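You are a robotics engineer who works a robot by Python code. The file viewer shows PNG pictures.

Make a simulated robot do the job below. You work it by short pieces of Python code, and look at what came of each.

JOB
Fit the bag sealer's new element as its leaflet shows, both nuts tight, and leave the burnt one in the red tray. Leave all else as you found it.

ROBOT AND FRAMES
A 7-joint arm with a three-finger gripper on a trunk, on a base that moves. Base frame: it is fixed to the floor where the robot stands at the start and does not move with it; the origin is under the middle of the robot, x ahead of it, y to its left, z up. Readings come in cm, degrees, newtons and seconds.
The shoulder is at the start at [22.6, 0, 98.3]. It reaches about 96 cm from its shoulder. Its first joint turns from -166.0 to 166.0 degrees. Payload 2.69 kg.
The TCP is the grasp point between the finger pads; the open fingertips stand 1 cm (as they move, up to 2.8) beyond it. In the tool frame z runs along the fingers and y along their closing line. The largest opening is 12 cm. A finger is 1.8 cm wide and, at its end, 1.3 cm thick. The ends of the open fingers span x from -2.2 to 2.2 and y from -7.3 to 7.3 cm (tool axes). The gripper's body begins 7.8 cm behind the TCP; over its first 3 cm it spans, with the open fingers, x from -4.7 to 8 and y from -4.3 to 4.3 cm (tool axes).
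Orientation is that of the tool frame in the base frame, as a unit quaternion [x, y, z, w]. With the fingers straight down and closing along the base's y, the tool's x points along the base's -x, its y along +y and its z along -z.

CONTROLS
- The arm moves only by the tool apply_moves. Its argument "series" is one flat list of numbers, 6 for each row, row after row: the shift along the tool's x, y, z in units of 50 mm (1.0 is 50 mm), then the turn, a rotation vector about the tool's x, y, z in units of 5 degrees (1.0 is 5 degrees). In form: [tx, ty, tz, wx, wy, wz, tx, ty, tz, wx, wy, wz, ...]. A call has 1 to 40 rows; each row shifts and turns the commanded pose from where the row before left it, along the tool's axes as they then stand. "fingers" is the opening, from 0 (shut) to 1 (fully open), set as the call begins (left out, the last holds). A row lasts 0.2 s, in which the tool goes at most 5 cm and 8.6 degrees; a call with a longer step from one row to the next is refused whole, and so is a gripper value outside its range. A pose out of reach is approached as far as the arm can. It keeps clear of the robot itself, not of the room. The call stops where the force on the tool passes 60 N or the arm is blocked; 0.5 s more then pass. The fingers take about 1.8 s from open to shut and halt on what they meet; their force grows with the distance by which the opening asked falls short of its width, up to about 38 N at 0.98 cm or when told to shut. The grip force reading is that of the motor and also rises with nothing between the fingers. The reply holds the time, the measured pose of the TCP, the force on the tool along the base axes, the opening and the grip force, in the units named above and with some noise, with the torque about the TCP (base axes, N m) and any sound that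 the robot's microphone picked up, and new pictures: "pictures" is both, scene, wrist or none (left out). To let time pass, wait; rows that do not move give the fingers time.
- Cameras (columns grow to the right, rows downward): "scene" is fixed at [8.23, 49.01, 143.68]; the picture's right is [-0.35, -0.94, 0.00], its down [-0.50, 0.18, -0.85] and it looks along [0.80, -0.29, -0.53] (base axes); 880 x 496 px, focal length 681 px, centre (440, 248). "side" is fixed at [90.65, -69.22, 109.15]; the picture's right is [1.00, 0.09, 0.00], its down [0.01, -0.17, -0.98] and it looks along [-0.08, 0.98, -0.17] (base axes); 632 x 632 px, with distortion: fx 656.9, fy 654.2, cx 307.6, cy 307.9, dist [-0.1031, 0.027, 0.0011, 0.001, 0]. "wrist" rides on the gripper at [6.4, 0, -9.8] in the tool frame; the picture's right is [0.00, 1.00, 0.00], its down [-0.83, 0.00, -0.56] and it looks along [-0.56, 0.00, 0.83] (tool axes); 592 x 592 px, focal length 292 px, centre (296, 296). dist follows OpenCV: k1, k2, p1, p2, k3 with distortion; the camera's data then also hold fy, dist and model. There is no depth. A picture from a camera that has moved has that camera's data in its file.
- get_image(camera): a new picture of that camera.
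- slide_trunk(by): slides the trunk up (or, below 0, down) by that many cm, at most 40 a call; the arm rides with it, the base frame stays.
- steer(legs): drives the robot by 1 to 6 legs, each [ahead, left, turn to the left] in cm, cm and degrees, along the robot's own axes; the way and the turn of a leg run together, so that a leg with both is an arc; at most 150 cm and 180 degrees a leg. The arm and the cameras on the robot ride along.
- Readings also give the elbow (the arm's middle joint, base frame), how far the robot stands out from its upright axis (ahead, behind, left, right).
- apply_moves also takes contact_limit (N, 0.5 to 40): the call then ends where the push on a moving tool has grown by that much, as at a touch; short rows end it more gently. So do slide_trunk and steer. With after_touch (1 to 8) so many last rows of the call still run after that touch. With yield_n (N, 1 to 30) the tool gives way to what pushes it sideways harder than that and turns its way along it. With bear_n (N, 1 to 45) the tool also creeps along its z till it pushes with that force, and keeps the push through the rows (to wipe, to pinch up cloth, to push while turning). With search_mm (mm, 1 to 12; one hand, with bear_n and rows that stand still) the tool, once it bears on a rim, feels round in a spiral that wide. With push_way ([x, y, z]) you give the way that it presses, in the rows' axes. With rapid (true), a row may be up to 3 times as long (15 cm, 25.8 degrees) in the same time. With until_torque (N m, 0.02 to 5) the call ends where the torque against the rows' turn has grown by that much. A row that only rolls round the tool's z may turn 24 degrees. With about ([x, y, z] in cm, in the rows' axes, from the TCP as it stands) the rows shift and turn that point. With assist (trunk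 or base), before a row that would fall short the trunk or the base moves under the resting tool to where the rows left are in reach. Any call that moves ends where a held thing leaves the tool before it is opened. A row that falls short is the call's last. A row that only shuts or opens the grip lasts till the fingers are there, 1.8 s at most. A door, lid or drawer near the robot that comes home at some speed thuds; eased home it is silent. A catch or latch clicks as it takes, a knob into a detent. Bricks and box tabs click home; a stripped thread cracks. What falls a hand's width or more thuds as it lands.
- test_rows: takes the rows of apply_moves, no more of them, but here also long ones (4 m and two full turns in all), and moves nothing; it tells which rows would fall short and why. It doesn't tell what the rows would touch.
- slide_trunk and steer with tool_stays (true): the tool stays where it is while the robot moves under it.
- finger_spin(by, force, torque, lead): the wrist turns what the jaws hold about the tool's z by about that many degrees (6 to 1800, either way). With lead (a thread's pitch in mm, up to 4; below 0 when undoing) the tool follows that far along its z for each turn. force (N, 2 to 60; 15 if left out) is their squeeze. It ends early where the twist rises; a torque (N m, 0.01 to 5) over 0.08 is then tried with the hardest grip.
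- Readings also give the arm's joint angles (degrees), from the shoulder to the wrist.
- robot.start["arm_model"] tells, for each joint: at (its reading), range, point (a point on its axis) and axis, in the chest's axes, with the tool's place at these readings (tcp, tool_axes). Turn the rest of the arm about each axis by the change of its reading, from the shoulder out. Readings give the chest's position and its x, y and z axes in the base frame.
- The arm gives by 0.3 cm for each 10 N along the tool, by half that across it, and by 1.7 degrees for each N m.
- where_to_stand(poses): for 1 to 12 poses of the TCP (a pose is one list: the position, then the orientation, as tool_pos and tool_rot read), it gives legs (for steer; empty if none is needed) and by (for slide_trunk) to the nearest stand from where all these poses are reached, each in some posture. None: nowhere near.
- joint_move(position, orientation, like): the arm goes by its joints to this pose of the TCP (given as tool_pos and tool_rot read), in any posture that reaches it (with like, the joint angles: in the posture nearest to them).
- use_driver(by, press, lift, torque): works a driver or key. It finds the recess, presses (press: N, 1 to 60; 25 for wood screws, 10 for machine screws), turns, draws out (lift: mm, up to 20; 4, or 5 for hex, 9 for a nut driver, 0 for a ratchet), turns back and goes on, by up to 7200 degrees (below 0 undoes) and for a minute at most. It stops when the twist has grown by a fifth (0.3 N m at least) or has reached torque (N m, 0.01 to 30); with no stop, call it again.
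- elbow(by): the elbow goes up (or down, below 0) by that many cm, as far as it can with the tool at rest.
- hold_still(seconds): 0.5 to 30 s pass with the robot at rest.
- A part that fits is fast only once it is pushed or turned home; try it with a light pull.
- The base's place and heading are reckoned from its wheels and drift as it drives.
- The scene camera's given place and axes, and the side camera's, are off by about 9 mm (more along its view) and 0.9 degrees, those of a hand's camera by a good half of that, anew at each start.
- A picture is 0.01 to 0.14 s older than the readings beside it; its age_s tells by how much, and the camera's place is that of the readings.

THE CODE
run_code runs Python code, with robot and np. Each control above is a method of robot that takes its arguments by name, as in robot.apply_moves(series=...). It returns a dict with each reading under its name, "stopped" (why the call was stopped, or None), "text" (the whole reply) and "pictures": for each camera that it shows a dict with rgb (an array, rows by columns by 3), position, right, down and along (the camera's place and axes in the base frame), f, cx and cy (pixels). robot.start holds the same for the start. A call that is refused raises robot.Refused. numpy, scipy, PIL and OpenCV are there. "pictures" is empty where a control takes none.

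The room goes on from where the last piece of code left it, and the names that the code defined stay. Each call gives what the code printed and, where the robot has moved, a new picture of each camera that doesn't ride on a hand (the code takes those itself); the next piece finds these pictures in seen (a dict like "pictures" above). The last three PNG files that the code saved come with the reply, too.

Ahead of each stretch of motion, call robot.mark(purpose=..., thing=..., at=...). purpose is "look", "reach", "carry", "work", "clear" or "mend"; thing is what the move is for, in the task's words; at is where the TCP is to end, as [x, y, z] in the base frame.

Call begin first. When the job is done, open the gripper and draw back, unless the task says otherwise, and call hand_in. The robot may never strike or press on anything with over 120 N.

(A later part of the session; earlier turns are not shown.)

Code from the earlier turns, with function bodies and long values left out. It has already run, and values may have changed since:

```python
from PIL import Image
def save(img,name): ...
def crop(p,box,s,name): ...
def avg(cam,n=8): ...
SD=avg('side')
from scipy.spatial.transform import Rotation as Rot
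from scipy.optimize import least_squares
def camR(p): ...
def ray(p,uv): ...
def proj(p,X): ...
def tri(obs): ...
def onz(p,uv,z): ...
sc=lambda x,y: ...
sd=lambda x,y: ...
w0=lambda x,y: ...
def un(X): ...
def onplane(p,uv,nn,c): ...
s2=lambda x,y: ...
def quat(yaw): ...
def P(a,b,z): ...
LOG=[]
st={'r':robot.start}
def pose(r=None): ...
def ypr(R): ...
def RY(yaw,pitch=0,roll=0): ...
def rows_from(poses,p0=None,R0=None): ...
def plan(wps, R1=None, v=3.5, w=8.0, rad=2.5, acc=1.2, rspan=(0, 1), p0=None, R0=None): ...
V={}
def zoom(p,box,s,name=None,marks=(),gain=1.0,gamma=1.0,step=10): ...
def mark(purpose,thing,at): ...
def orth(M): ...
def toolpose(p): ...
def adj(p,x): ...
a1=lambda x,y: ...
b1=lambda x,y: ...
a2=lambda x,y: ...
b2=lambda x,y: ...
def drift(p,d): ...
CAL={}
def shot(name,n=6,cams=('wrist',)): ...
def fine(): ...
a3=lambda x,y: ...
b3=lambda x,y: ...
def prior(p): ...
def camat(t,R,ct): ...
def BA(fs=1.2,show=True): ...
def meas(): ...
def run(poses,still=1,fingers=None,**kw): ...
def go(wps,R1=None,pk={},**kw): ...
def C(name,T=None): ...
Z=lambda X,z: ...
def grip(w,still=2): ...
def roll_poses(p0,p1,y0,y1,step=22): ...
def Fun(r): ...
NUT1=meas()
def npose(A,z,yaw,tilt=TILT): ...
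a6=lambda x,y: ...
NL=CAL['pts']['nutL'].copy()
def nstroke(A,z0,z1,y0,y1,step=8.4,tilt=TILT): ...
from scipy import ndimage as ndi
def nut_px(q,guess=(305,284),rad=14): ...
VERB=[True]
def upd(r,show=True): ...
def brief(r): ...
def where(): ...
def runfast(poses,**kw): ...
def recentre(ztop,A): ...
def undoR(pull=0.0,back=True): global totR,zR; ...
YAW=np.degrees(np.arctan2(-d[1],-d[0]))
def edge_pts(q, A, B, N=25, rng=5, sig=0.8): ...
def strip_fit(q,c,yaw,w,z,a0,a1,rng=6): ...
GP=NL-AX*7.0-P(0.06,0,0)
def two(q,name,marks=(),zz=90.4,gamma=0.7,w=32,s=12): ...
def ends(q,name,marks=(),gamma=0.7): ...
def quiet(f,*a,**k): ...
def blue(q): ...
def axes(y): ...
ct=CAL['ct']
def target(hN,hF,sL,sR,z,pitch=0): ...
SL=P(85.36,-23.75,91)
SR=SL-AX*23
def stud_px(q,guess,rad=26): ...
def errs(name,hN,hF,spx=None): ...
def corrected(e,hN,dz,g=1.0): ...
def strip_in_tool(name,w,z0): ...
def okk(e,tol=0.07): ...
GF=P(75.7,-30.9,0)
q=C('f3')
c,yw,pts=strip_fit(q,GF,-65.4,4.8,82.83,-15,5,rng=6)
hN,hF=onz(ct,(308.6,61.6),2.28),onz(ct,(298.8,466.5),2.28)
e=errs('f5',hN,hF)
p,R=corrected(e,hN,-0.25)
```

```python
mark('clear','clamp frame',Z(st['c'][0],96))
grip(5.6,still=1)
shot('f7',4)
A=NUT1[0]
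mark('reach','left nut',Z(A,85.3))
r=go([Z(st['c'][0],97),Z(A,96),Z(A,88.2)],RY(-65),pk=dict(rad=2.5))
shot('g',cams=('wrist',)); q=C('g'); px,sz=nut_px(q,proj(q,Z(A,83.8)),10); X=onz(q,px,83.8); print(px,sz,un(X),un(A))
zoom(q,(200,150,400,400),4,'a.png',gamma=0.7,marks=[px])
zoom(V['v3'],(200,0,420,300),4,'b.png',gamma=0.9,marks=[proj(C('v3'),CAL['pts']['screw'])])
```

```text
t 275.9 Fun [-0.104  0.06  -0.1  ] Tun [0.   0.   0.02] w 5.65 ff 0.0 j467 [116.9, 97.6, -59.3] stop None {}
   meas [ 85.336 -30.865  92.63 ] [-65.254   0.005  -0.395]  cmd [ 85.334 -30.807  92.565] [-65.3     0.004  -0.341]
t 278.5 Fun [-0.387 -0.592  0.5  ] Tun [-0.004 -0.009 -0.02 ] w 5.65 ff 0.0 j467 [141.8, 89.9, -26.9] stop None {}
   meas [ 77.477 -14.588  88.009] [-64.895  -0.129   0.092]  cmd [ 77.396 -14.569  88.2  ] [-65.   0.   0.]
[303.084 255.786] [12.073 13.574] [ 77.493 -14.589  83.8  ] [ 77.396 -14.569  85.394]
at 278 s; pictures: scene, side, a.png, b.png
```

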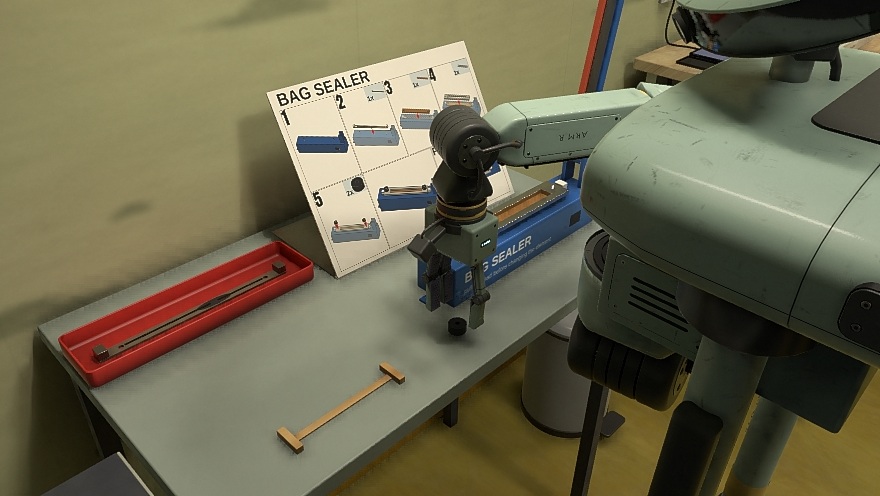

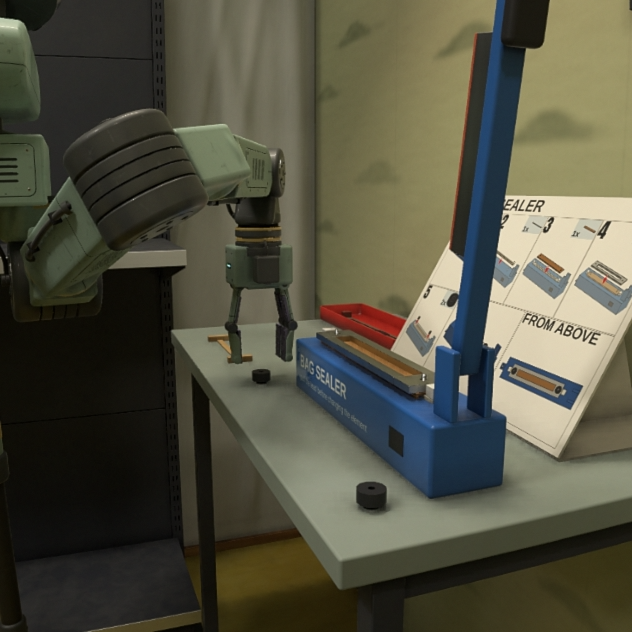

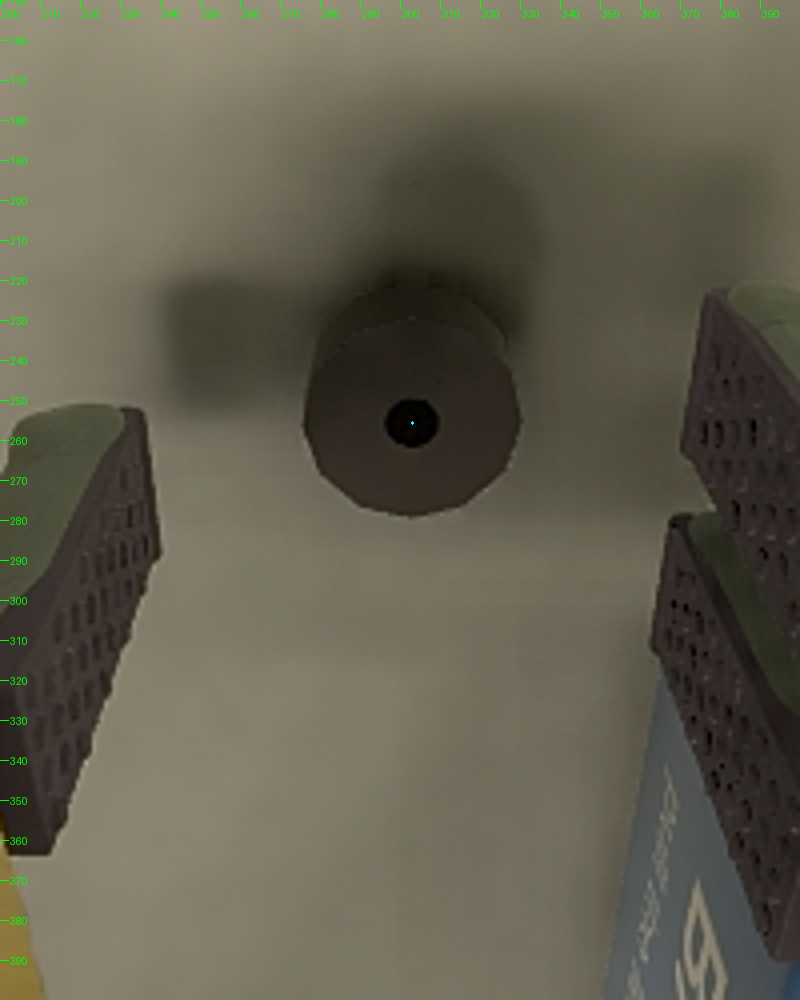

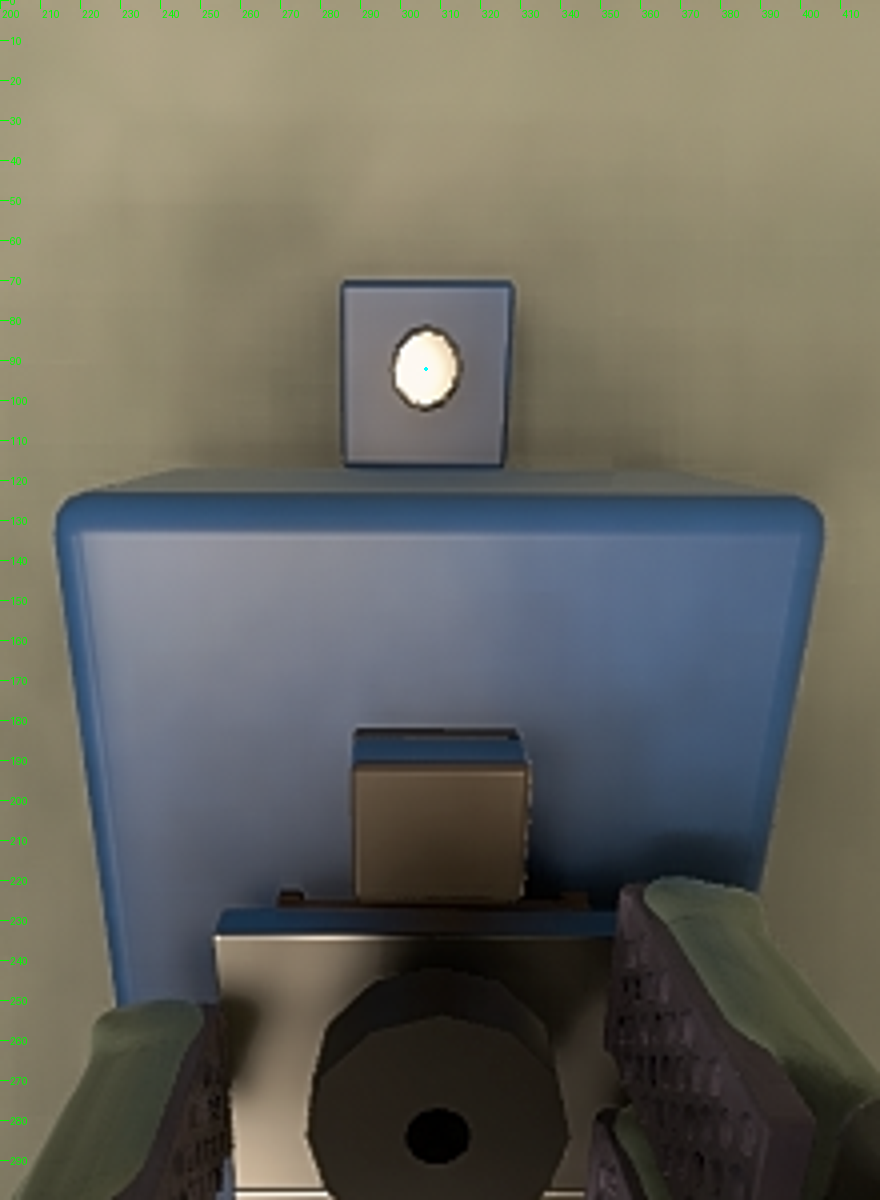

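```python
st['c']=prior(V['g'])
G=Z(X-RY(-65).apply([0.03,0.04,0]),85.33)
go([G],RY(-65),fingers=3.7/12,still=1,pk=dict(v=1.0,acc=0.6))
r=grip(2.05,still=2)
px,sz=nut_px(shot('g',4)); print(px,sz)
def bluef(q,a0=-10,a1=12):
    c,y,p=quiet(strip_fit,q,GP,YAW,7.88,88.7,a0,a1,rng=9); c,y,p=quiet(strip_fit,q,c,y,7.88,88.7,a0,a1,rng=3.5); return c,y,p
def leftstud(name):
    T=prior(V[name]); q=C(name,T); spx,a=stud_px(q,proj(q,CAL['pts']['screw']),20); s=onz(q,spx,82.485); c,y,_=bluef(q); ax,ay=axes(y)
    return s,c,ax,ay,T,q
for k in('v2','v3'):
    s,c,ax,ay,T,q=leftstud(k); Xn=onz(q,nut_px(q,proj(q,NL),8)[0],92.07); print(k,(s-Xn)@ax,(s-Xn)@ay,(c-Xn)@ay)
if 2.45<r['grip_width']<2.8:
    p=Z(SL-RY(-65).apply([0.03,0.04,0]),94.65)
    mark('carry','left nut',Z(p,94.05))
    st['c']=meas()
    r=go([Z(st['c'][0],96.6),Z(p,96.6),p],RY(-65),pk=dict(rad=2.5,acc=1.0,v=3),still=2)
    shot('l1',cams=('wrist','side','scene'))
    s,c,ax,ay,T,q=leftstud('l1'); px,sz=nut_px(q); nt=onz(ct,px,1.55); print(px,sz,nt)
    Xn=T[0]+T[1].apply([0.03,nt[1],3.25]); print('now',(s-Xn)@ax,(s-Xn)@ay,(c-Xn)@ay,un(Xn))
    zoom(V['l1_side'],(310,290,370,350),14,'c.png',gamma=0.7)
    zoom(V['l1'],(200,0,420,330),3,'b.png',gamma=0.9)
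```

```text
t 279.5 Fun [-0.193  0.532 -0.2  ] Tun [-0.016 -0.059 -0.03 ] w 3.64 ff 0.0 j467 [143.9, 87.7, -25.9] stop None {}
   meas [ 77.226 -14.586  85.394] [-64.944  -0.039   0.146]  cmd [ 77.453 -14.619  85.33 ] [-65.   0.   0.]
t 280.5 Fun [-0.072  0.365 -0.08 ] Tun [ 0.036 -0.017  0.01 ] w 2.61 ff 17.6 j467 [143.9, 87.7, -25.9] stop None {}
   meas [ 77.188 -14.622  85.404] [-64.944  -0.036   0.155]  cmd [ 77.453 -14.619  85.33 ] [-65.   0.   0.]
[305.189 282.486] [13.384 15.945]
v2 6.6285285036765975 -0.020096754710829084 -0.021600736037400106
v3 6.672130163071159 -0.03472673815987919 -0.01869632207855174
t 283.3 Fun [-0.281  0.297 -0.06 ] Tun [-0.031  0.004  0.01 ] w 2.61 ff 17.4 j467 [119.7, 102.0, -46.7] stop None {}
   meas [ 85.452 -23.928  94.745] [-64.893   0.154  -0.163]  cmd [ 85.32 -23.78  94.65] [-65.   0.   0.]
[305.191 282.483] [13.363 15.884] [0.115 0.041 1.55 ]
now 6.744135658916003 -0.23049242910518425 -0.21284238731909105 [ 85.484 -23.889  91.495]
at 283 s; pictures: scene, side, c.png, b.png
```

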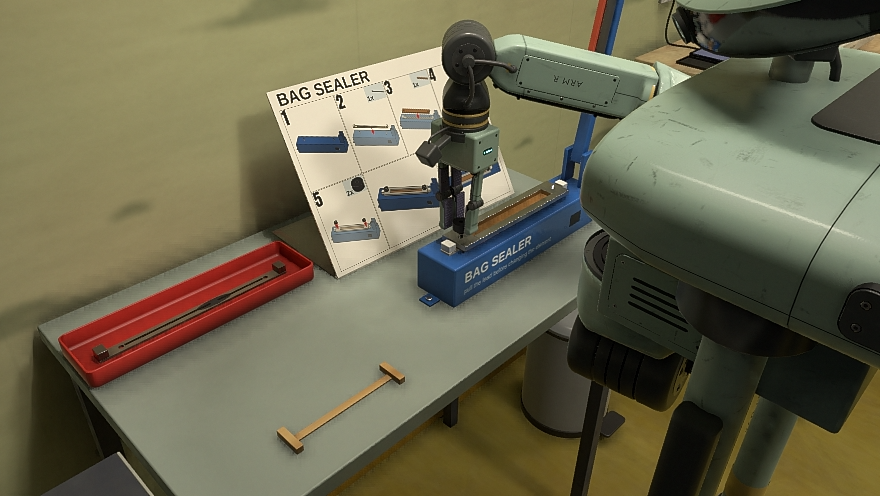

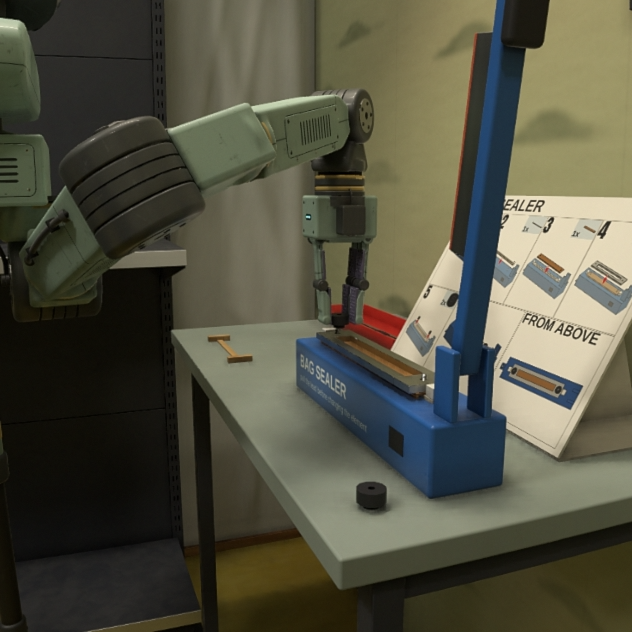

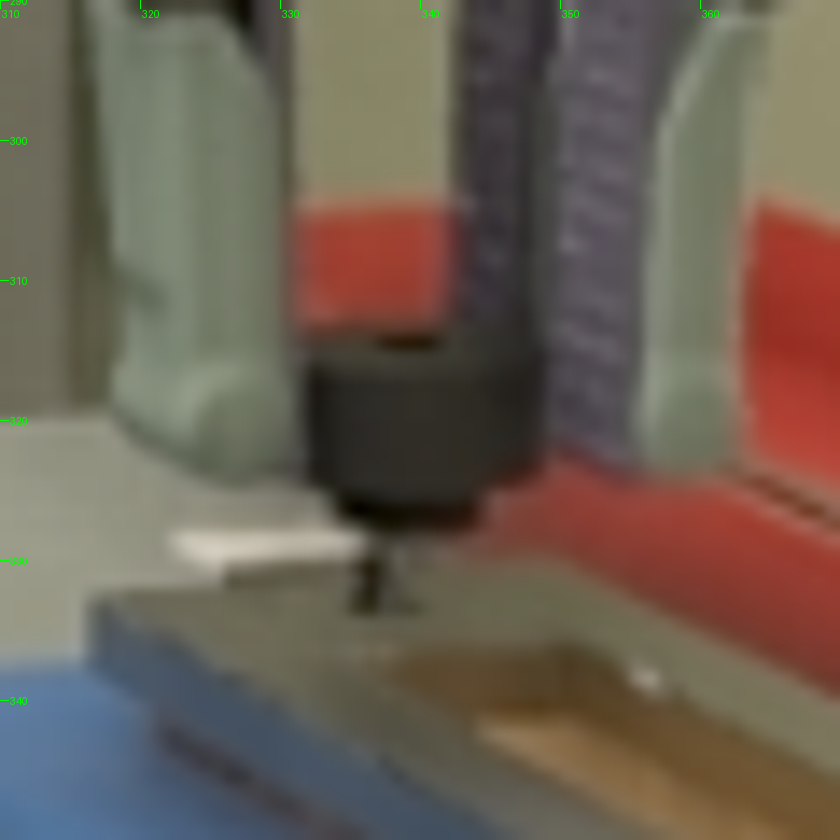

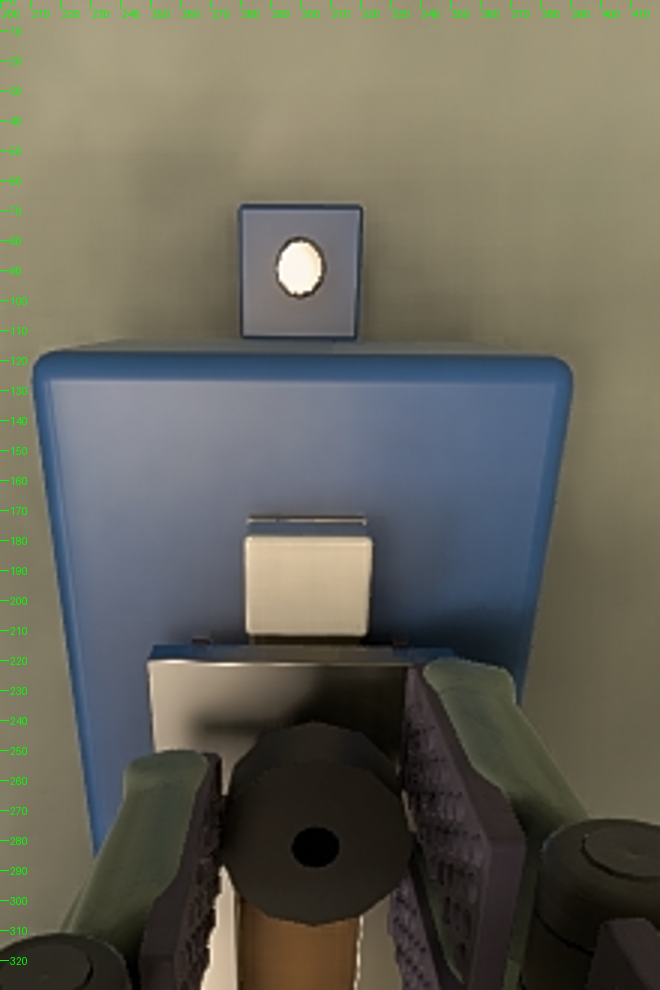

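```python
def lerr(name):
    s,c,ax,ay,T,q=leftstud(name); Xn=T[0]+T[1].apply([0.04,0.04,3.4]); e=ax*((s-Xn)@ax-6.65)+ay*((c-Xn)@ay+0.016); print('   needs',un(e),'nut bottom',Xn[2]); return e
e=lerr('l1')
run([(st['c'][0]+e+[0,0,-0.05],st['c'][1])],still=2)
shot('l2',4); e=lerr('l2')
if np.linalg.norm(e)<0.08:
    p=st['c'][0]+e*0.7+[0,0,-0.05]; R=st['c'][1]
    r=run([(p,R)]+plan([Z(p,93.7)],R,p0=p,R0=R,v=0.1),still=0,contact_limit=5)
shot('l3',cams=('wrist','side')); lerr('l3'); print(nut_px(V['l3']))
zoom(V['l3_side'],(310,290,370,350),14,'c.png',gamma=0.7)
```

```text
needs [-0.195  0.085  0.   ] nut bottom 91.34512264132626
t 284.0 Fun [-0.359 -0.13  -0.13 ] Tun [ 0.026  0.032 -0.03 ] w 2.61 ff 17.9 j467 [120.2, 102.0, -46.4] stop None {}
   meas [ 85.331 -23.727  94.721] [-64.957   0.1    -0.207]  cmd [ 85.125 -23.695  94.6  ] [-65.   0.   0.]
   needs [ 0.068 -0.03   0.   ] nut bottom 91.32099323948228
t 286.2 Fun [-0.586  0.164 -0.2  ] Tun [ 0.107  0.016 -0.01 ] w 2.61 ff 17.9 j467 [120.4, 101.6, -46.3] stop stopped in row 9: the force on the tool changed by as much as was asked; the commanded pose now lies on the row's line, as far along as the tool got {}
   meas [ 85.292 -23.672  94.333] [-64.926   0.271  -0.195]  cmd [ 85.292 -23.672  94.333] [-64.926   0.271  -0.195]
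   needs [ 0.014 -0.098  0.   ] nut bottom 90.93263389565774
(array([305.145, 281.896]), array([13.585, 15.858]))
at 286 s; pictures: scene, side, c.png
```

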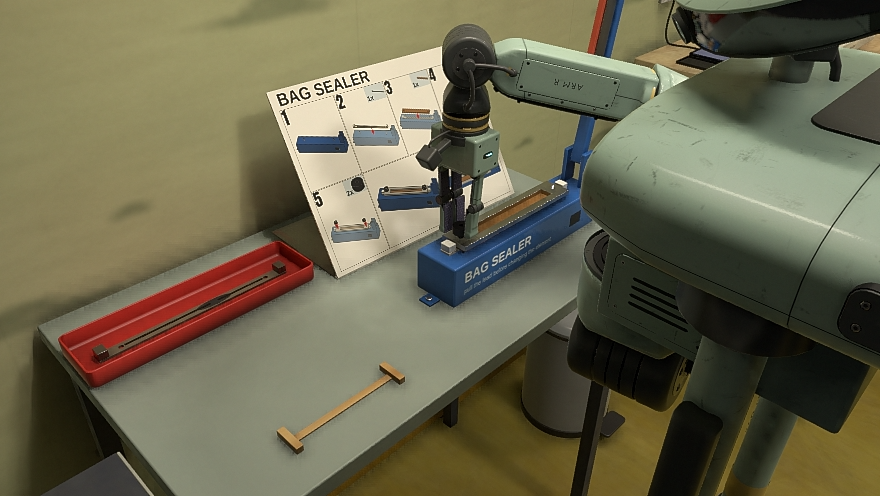

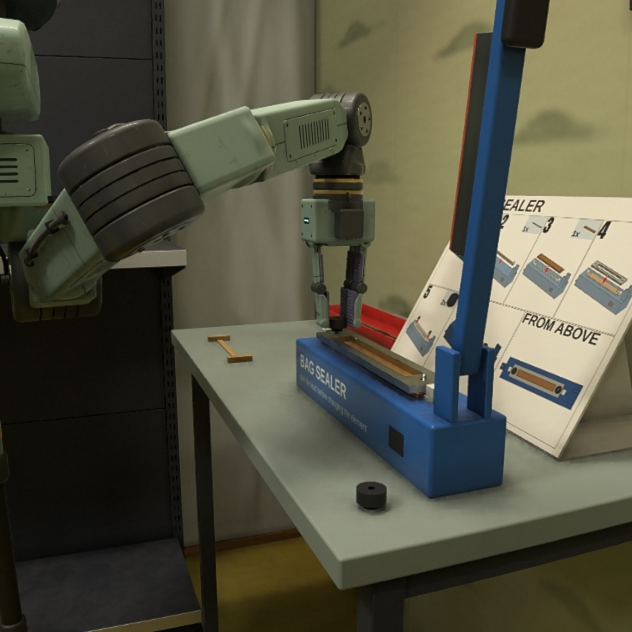

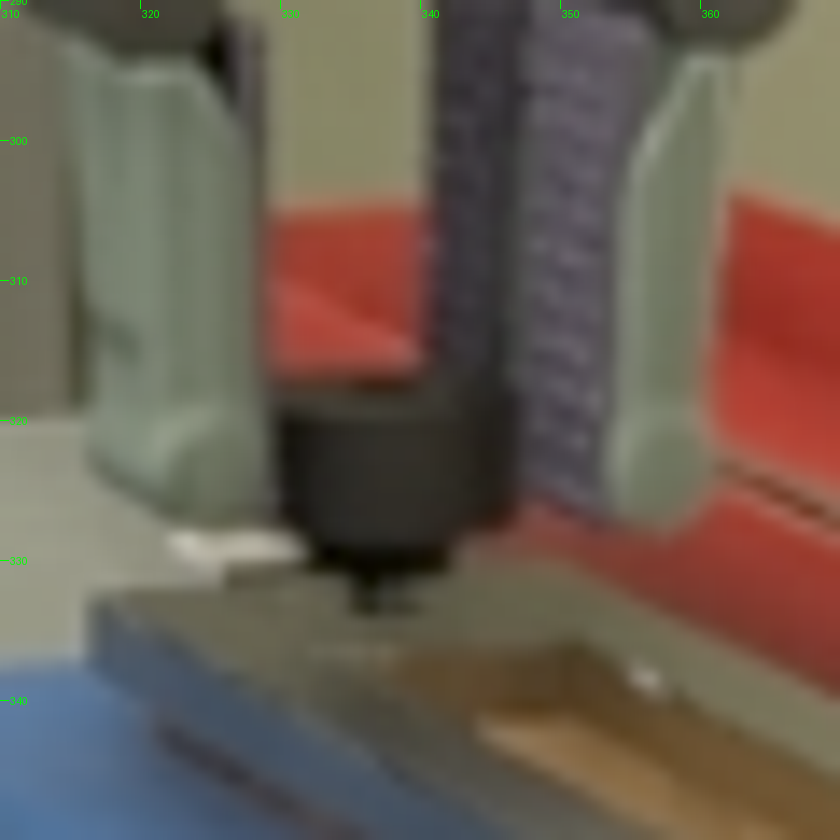

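```python
mark('work','left nut',Z(SL,93.7))
c0=st['c'][0]+P(0.03,-0.03,0)
r=run([(c0+[0,0,-0.15],RY(-65))]+roll_poses(c0+[0,0,-0.15],c0+[0,0,-0.20],-65,-245,15),still=2,until_torque=0.3)
shot('l4',cams=('wrist','side')); print(nut_px(V['l4']))
zoom(V['l4_side'],(310,290,370,350),14,'c.png',gamma=0.7)
if not r['stopped']:
    r=run([(c0+[0,0,0.12],RY(-245))],still=3)
```

```text
t 289.9 Fun [3.77  0.554 2.69 ] Tun [0.008 0.04  0.   ] w 2.61 ff 18.1 j467 [120.7, 94.6, 130.4] stop None {}
   meas [ 85.298 -23.901  94.23 ] [114.796   0.157  -0.164]  cmd [ 85.322 -23.702  94.133] [115.   0.   0.]
(array([305.193, 281.978]), array([13.703, 15.88 ]))
t 290.8 Fun [ 2.065  1.959 -2.6  ] Tun [0.066 0.046 0.02 ] w 2.61 ff 18.0 j467 [120.6, 94.7, 130.3] stop None {}
   meas [ 85.302 -23.911  94.233] [114.804   0.079  -0.107]  cmd [ 85.322 -23.702  94.453] [115.   0.   0.]
at 291 s; pictures: scene, side, c.png
```

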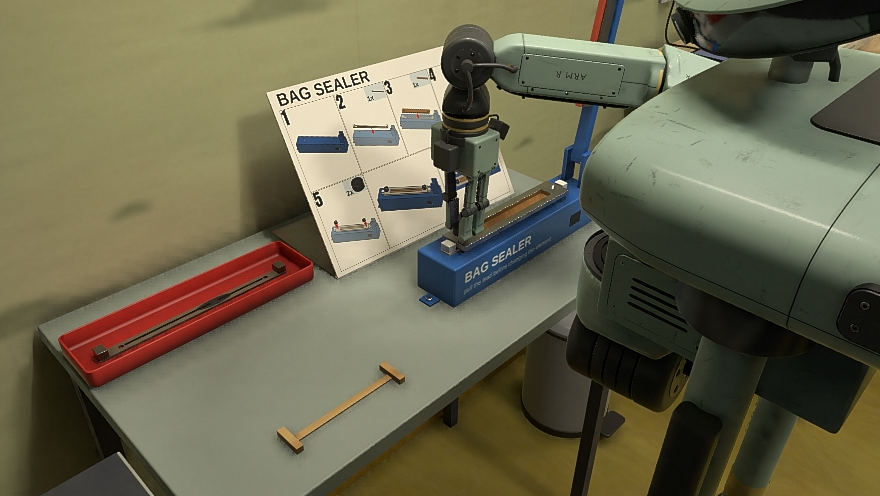

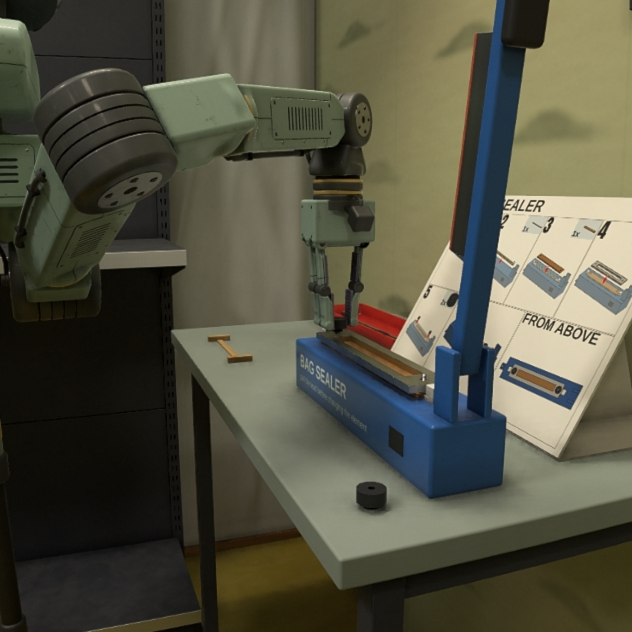

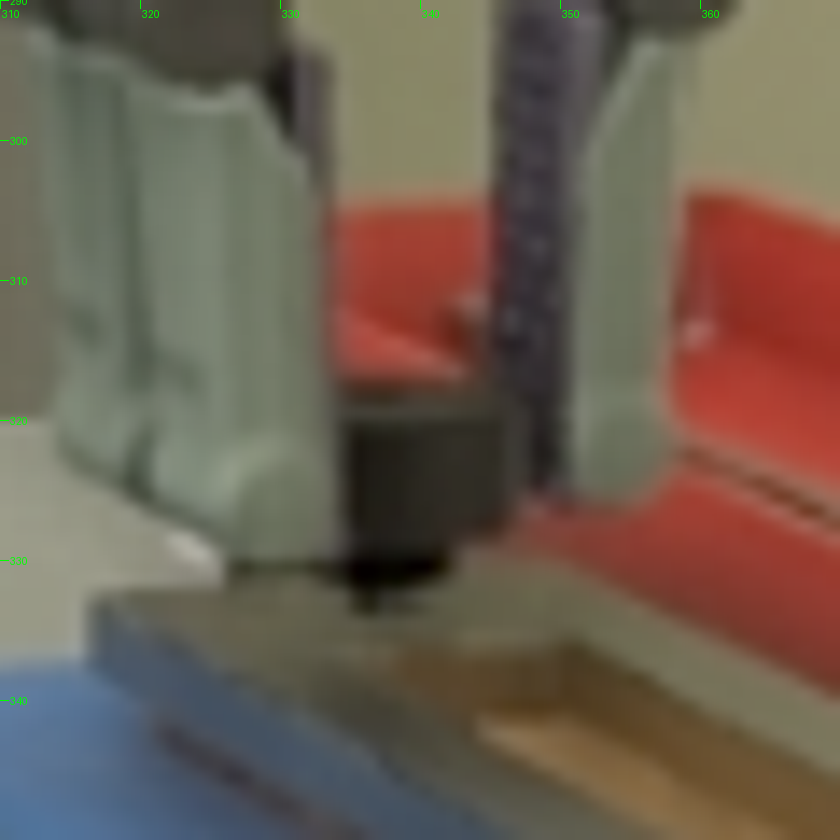

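```python
VERB[0]=False
AL=P(85.3,-23.8,0); onL=180; yL=-245
def ztop(on): return 92.07+max(0,1500-on)/3600
def runL():
    global onL,yL
    z=ztop(onL)+1.55
    r=run([st['c']]+roll_poses(st['c'][0],Z(AL,z),yL,15),fingers=3.6/12,still=0); yL=15
    if r['stopped'] or not recentre(ztop(onL),AL): return None
    run([(Z(AL,z),RY(15))],fingers=2.1/12,still=2)
    r=run(roll_poses(Z(AL,z),Z(AL,z-0.067),15,-225,22 if onL<1100 else 12),still=0,until_torque=0.15)
    y=ypr(meas()[1])[0]; y=y-360 if y>20 else y; onL+=15-y; yL=y if r['stopped'] else -225
    print('>>>',onL,Fun(r),r['torque'],nut_px(shot('g',2))[0],r['finger_force']); return r
for k in range(7):
    r=runL()
    if r is None or r['stopped'] or np.linalg.norm(Fun(r))>12: break
VERB[0]=True; where()
shot('g',cams=('wrist','side'))
zoom(V['g'],(200,200,400,400),5,'a.png',gamma=0.6)
zoom(V['g_side'],(310,290,370,350),14,'c.png',gamma=0.7)
```

```text
nut px [309.994 287.081] [13.833 16.155] meas off [-0.088  0.006  0.   ] cmd off [-0.108 -0.172 -0.097] True
>>> 420.08649232625805 [-1.449  0.678 -0.2  ] [0.04, -0.04, 0.04] [304.666 283.791] 16.4
   nut px [303.477 280.832] [13.909 15.94 ] meas off [0.104 0.025 0.   ] cmd off [0.048 0.058 0.201] True
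>>> 660.215764934223 [0.572 3.817 5.5  ] [-0.02, 0.07, 0.02] [304.86  283.231] 14.6
   nut px [305.336 286.955] [13.976 16.332] meas off [-0.01   0.005  0.   ] cmd off [-0.045 -0.001 -0.132] True
>>> 900.2128873595038 [3.149 1.066 0.1  ] [0.05, 0.04, -0.01] [304.67 285.84] 15.5
   nut px [303.847 281.969] [14.003 16.111] meas off [-0.038  0.031  0.   ] cmd off [ 0.118  0.033 -0.004] True
>>> 1140.397029062238 [ 4.44  -0.422  2.5  ] [0.14, -0.06, 0.03] [304.552 285.154] 18.5
   nut px [305.971 287.06 ] [13.858 16.025] meas off [0.045 0.033 0.   ] cmd off [-0.119 -0.016 -0.019] True
>>> 1380.606562053946 [ 0.108  4.476 -0.6  ] [0.02, 0.01, 0.02] [304.534 285.416] 15.3
   nut px [307.894 283.725] [13.769 16.14 ] meas off [-0.019  0.068  0.   ] cmd off [-0.021 -0.106  0.048] True
t 333.6 Fun [ 0.229 -0.218  0.6  ] Tun [-0.062 -0.037 -0.08 ] w 2.56 ff 17.8 j467 [121.3, 95.4, -56.2] stop stopped in row 7: the torque grew by the amount asked; the commanded pose is now the measured one {}
>>> 1453.2460068767973 [ 0.229 -0.218  0.6  ] [-0.04, -0.06, -0.08] [304.787 285.076] 17.8
   meas [ 85.333 -23.683  93.542] [-57.639  -0.245  -0.202]  cmd [ 85.333 -23.683  93.542] [-57.639  -0.245  -0.202]
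at 334 s; pictures: scene, side, a.png, c.png
```

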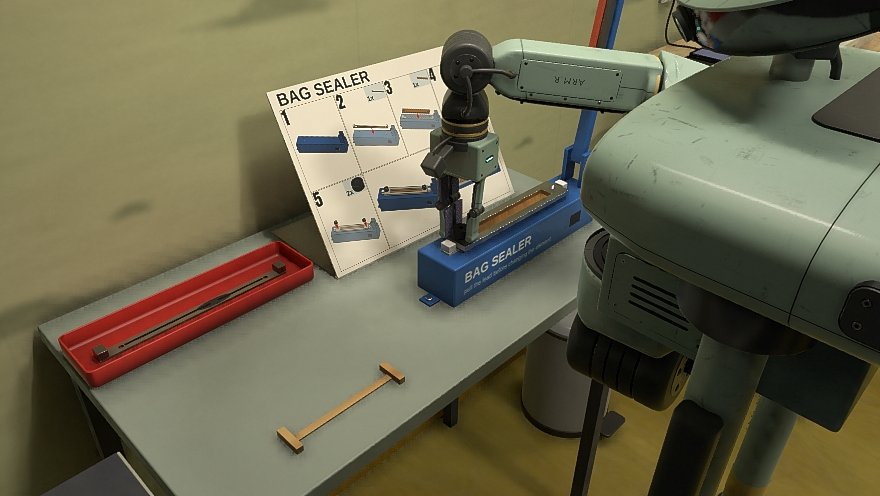

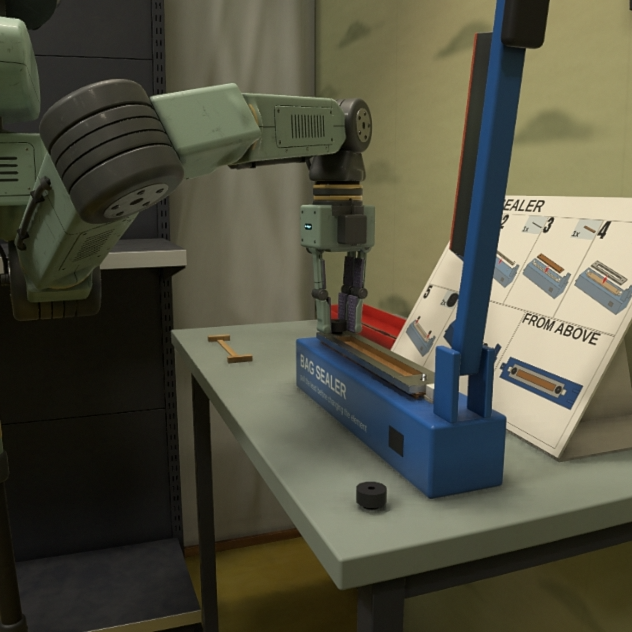

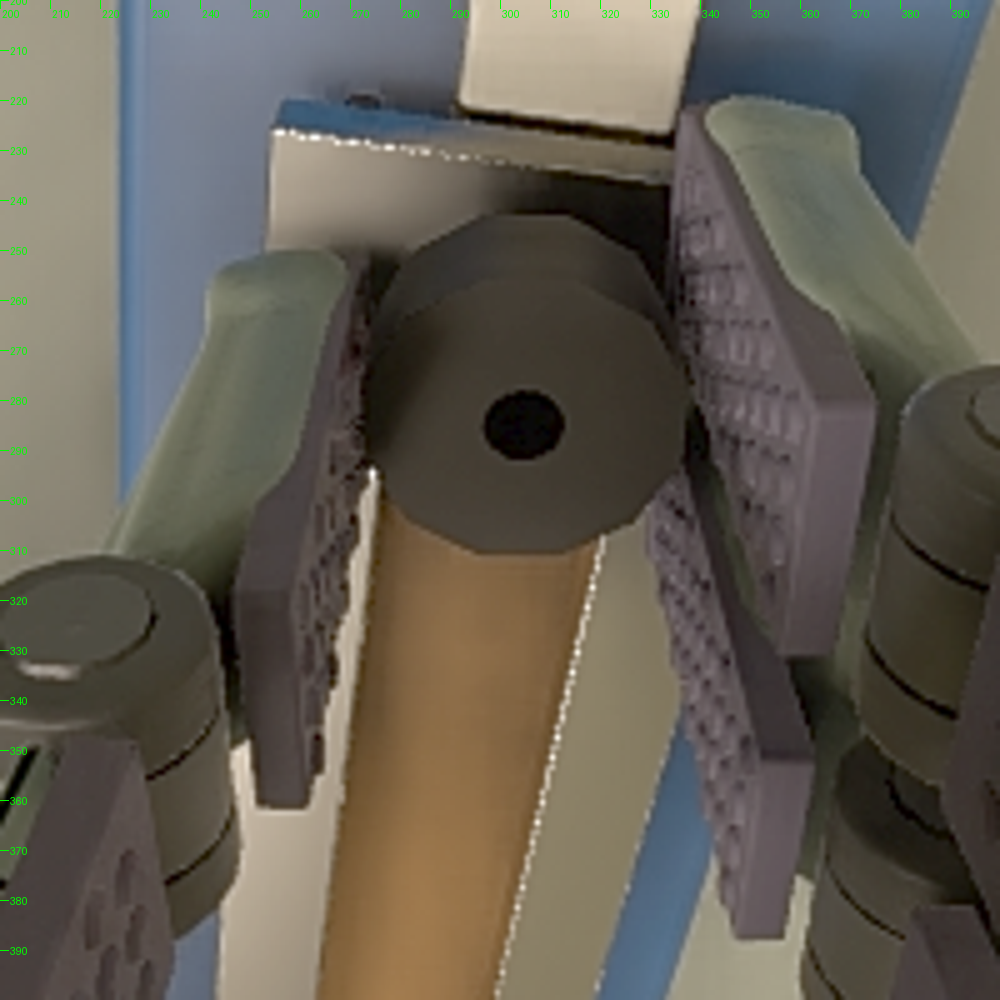

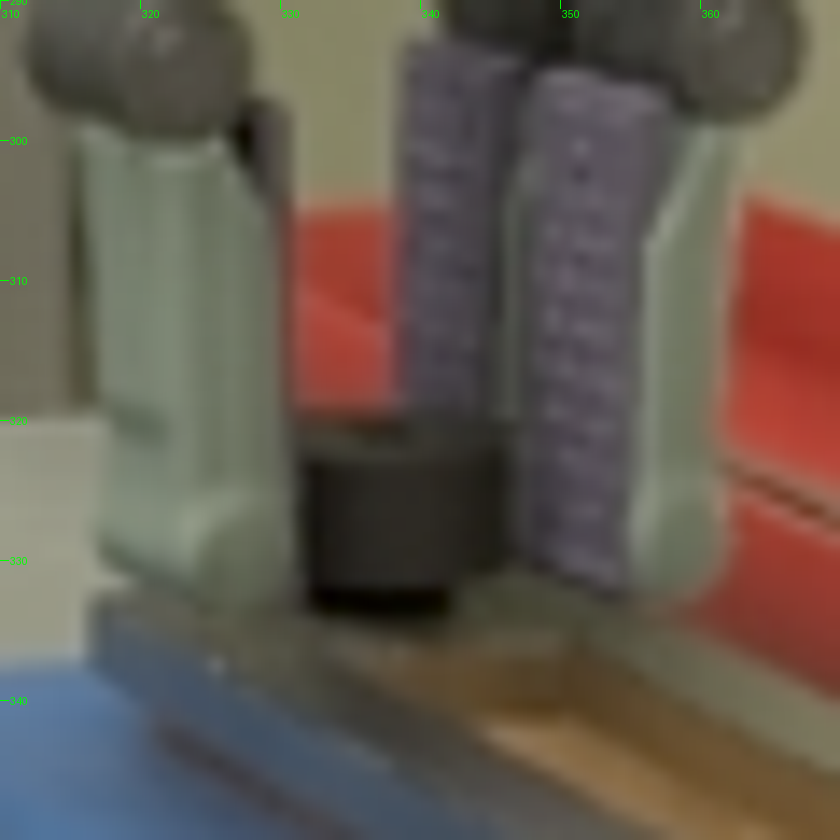

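```python
def nut_phase(name,z=92.07,show=None):
    q=C(name); px,_=nut_px(q); Xc=onz(q,px,z); R=prior(V[name])[1]; far=-R.apply([1,0,0]); a0=np.arctan2(far[1],far[0])
    im=q['rgb'].astype(float); th=a0+np.radians(np.arange(-55,55.1,1.0)); rr=np.arange(1.2,1.55,0.004); out=[]
    for t in th:
        uv=proj(q,Xc+np.outer(rr,[np.cos(t),np.sin(t),0])); g=sum(ndi.gaussian_filter1d(ndi.map_coordinates(im[...,c],[uv[:,1]-.5,uv[:,0]-.5],order=1),8,order=1,mode='nearest')**2 for c in range(3)); out.append(rr[g.argmax()])
    A_=np.stack([np.ones_like(th),np.cos(th),np.sin(th),np.cos(12*th),np.sin(12*th)],1)
    k=least_squares(lambda k:A_@k-out,[1.38,0,0,0,0],loss='cauchy',f_scale=0.02).x
    return round(((np.degrees(np.arctan2(k[4],k[3]))/12-YAW+15)%30)-15,1),round(np.hypot(k[3],k[4]),3)
print('orig',nut_phase('v3'),'now',nut_phase('g'))
grip(0,still=2)
def tighten(dy,lim,fpose):
    y0=ypr(st['c'][1])[0]; N=int(np.ceil(dy/1.5))
    r=run([fpose(y0-dy*(i+1)/N) for i in range(N)],still=2,until_torque=lim); shot('g',4); print('Tz',r['torque'][2],'phase',nut_phase('g'),nut_px(V['g'])[0]); return r
cL=st['c'][0].copy()
r=tighten(6,0.5,lambda y:(cL,RY(y)))
```

```text
orig (np.float64(0.6), np.float64(0.019)) now (np.float64(-7.8), np.float64(0.017))
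t 334.4 Fun [0.537 0.157 0.1  ] Tun [ 0.096 -0.078  0.   ] w 2.56 ff 36.7 j467 [121.3, 95.4, -56.2] stop None {}
   meas [ 85.331 -23.687  93.542] [-57.649  -0.214  -0.143]  cmd [ 85.333 -23.683  93.542] [-57.639  -0.245  -0.202]
t 336.1 Fun [-4.558  0.311  0.34 ] Tun [ 0.037 -0.205  0.21 ] w 2.56 ff 36.7 j467 [121.3, 94.5, -51.3] stop None {}
   meas [ 85.374 -23.683  93.594] [-62.918  -0.092  -0.121]  cmd [ 85.333 -23.683  93.542] [-63.639   0.      0.   ]
Tz 0.21 phase (np.float64(-13.2), np.float64(0.018)) [304.87  285.022]
at 336 s; pictures: scene, side
```

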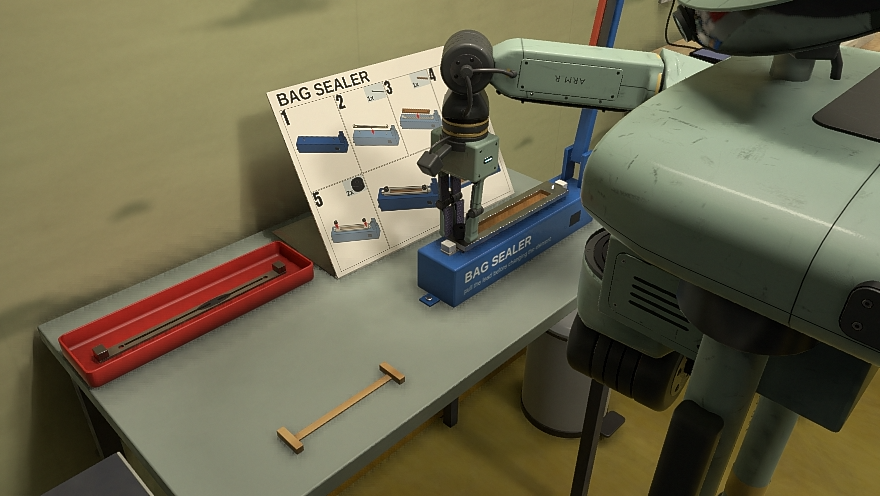

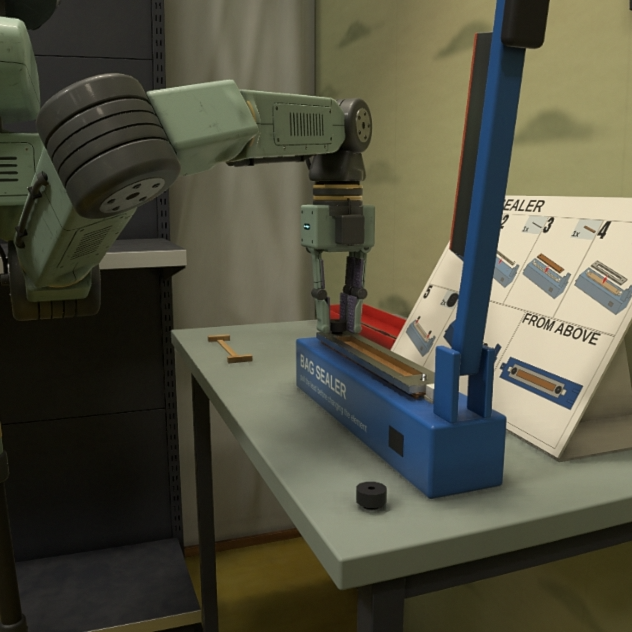

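```python
cL=cL+P(-0.05,0,0)
r=tighten(20,0.4,lambda y:(cL,RY(y)))
```

```text
t 340.2 Fun [ 4.362 -0.187  2.65 ] Tun [-0.152 -0.161  0.21 ] w 2.56 ff 36.6 j467 [121.5, 94.2, -31.4] stop None {}
   meas [ 85.308 -23.72   93.609] [-82.885  -0.122   0.133]  cmd [ 85.283 -23.683  93.542] [-83.639   0.      0.   ]
Tz 0.21 phase (np.float64(-1.5), np.float64(0.02)) [304.992 285.221]
at 340 s; pictures: scene, side
```

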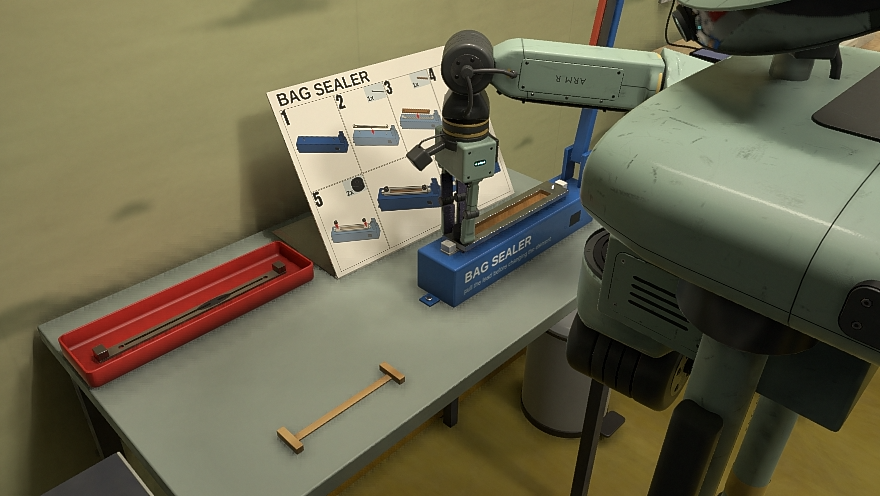

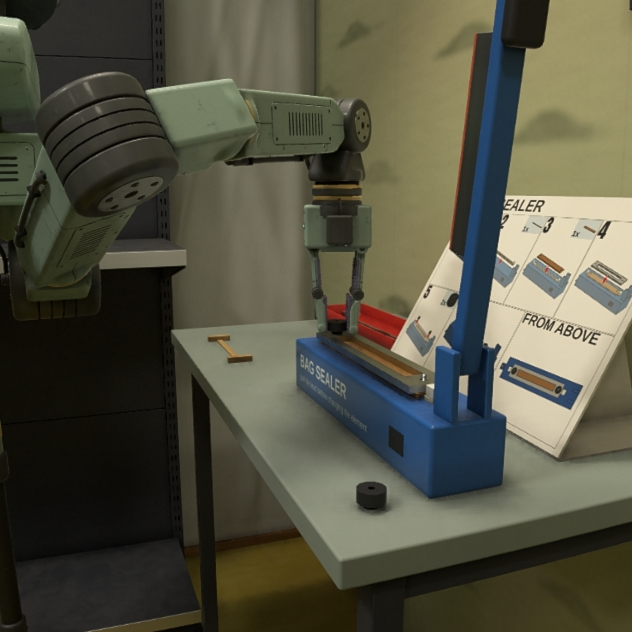

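```python
print(set(l.split(':')[0] for r_ in LOG for l in r_['text'].split('\n')))
cL=cL+P(0.03,0,0.03)
r=tighten(24,0.35,lambda y:(cL,RY(y)))
shot('g',cams=('side',)); 
im=Image.new('RGB',(1440,720)); im.paste(zoom(SD,(310,290,370,350),12,gamma=0.7),(0,0)); im.paste(zoom(V['g_side'],(310,290,370,350),12,gamma=0.7),(720,0)); im.save('c.png')
```

```text
{'chest position', 'joint angles', 'tool_rot', 'stopped in row 7', 'fingers rolled', 'stopped in row 11', "joints allow a turn about the tool's z of", 'stands out', 'finger_force', 'stopped in row 8', 'chest axes', 'stopped in row 10', 'tool_pos', 'grip_width', 'robot x, y, heading', 'mean force', 'stopped in row 6', 'stopped in row 5', 'torque', 'time_s', 'trunk travel left (down, up)', 'strokes', 'elbow', 'stopped in row 13', 'stopped in row 9', 'force'}
t 344.4 Fun [-0.218 -0.229  0.8  ] Tun [ 0.227  0.225 -0.18 ] w 2.62 ff 36.2 j467 [121.6, 95.2, -19.3] stop stopped in row 9: the torque grew by the amount asked; the commanded pose is now the measured one {}
   meas [ 85.357 -23.646  93.657] [-94.437   0.165   0.279]  cmd [ 85.357 -23.646  93.657] [-94.437   0.165   0.279]
Tz -0.18 phase (np.float64(-12.2), np.float64(0.016)) [305.003 285.742]
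at 344 s; pictures: scene, side, c.png
```

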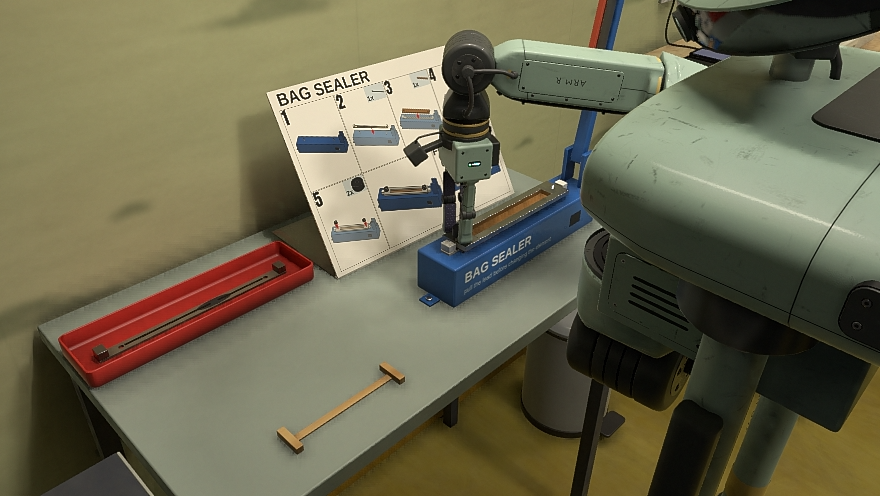

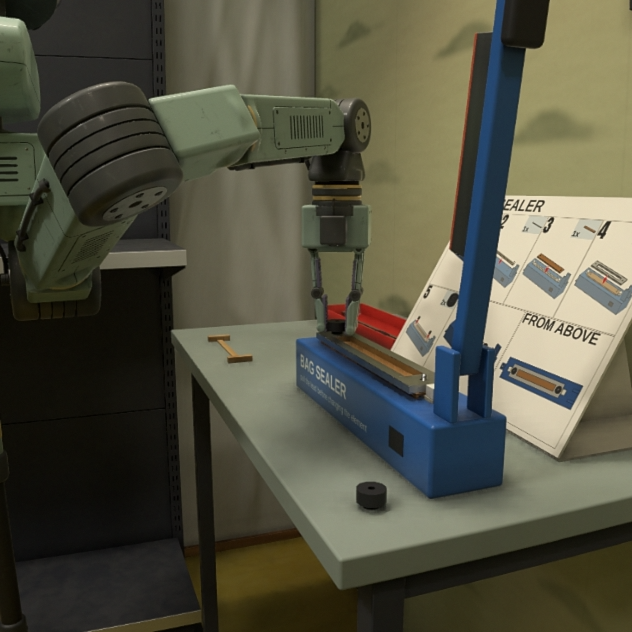

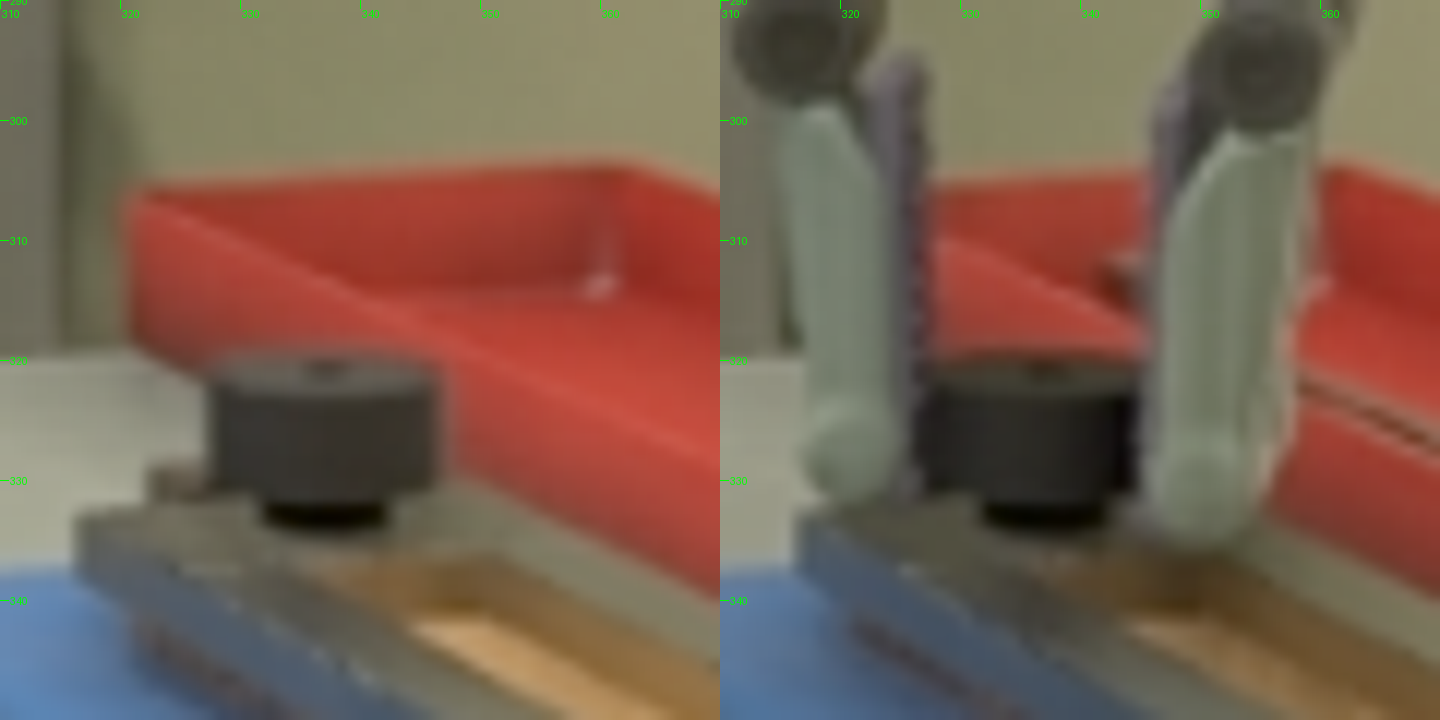

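```python
c,R=st['c']
r=run([(c,Rot.from_euler('z',-0.9,degrees=True)*R),(c,Rot.from_euler('z',-1.9,degrees=True)*R)],still=2); shot('g',4); print(r['torque'],nut_phase('g'))
```

```text
t 345.3 Fun [ 0.674 -0.47   0.11 ] Tun [0.167 0.121 0.45 ] w 2.62 ff 36.4 j467 [121.5, 95.2, -18.7] stop None {}
   meas [ 85.385 -23.638  93.592] [-94.932   0.118   0.285]  cmd [ 85.357 -23.646  93.657] [-96.337   0.165   0.279]
[0.1, 0.18, 0.45] (np.float64(-12.4), np.float64(0.018))
at 345 s; pictures: scene, side
```

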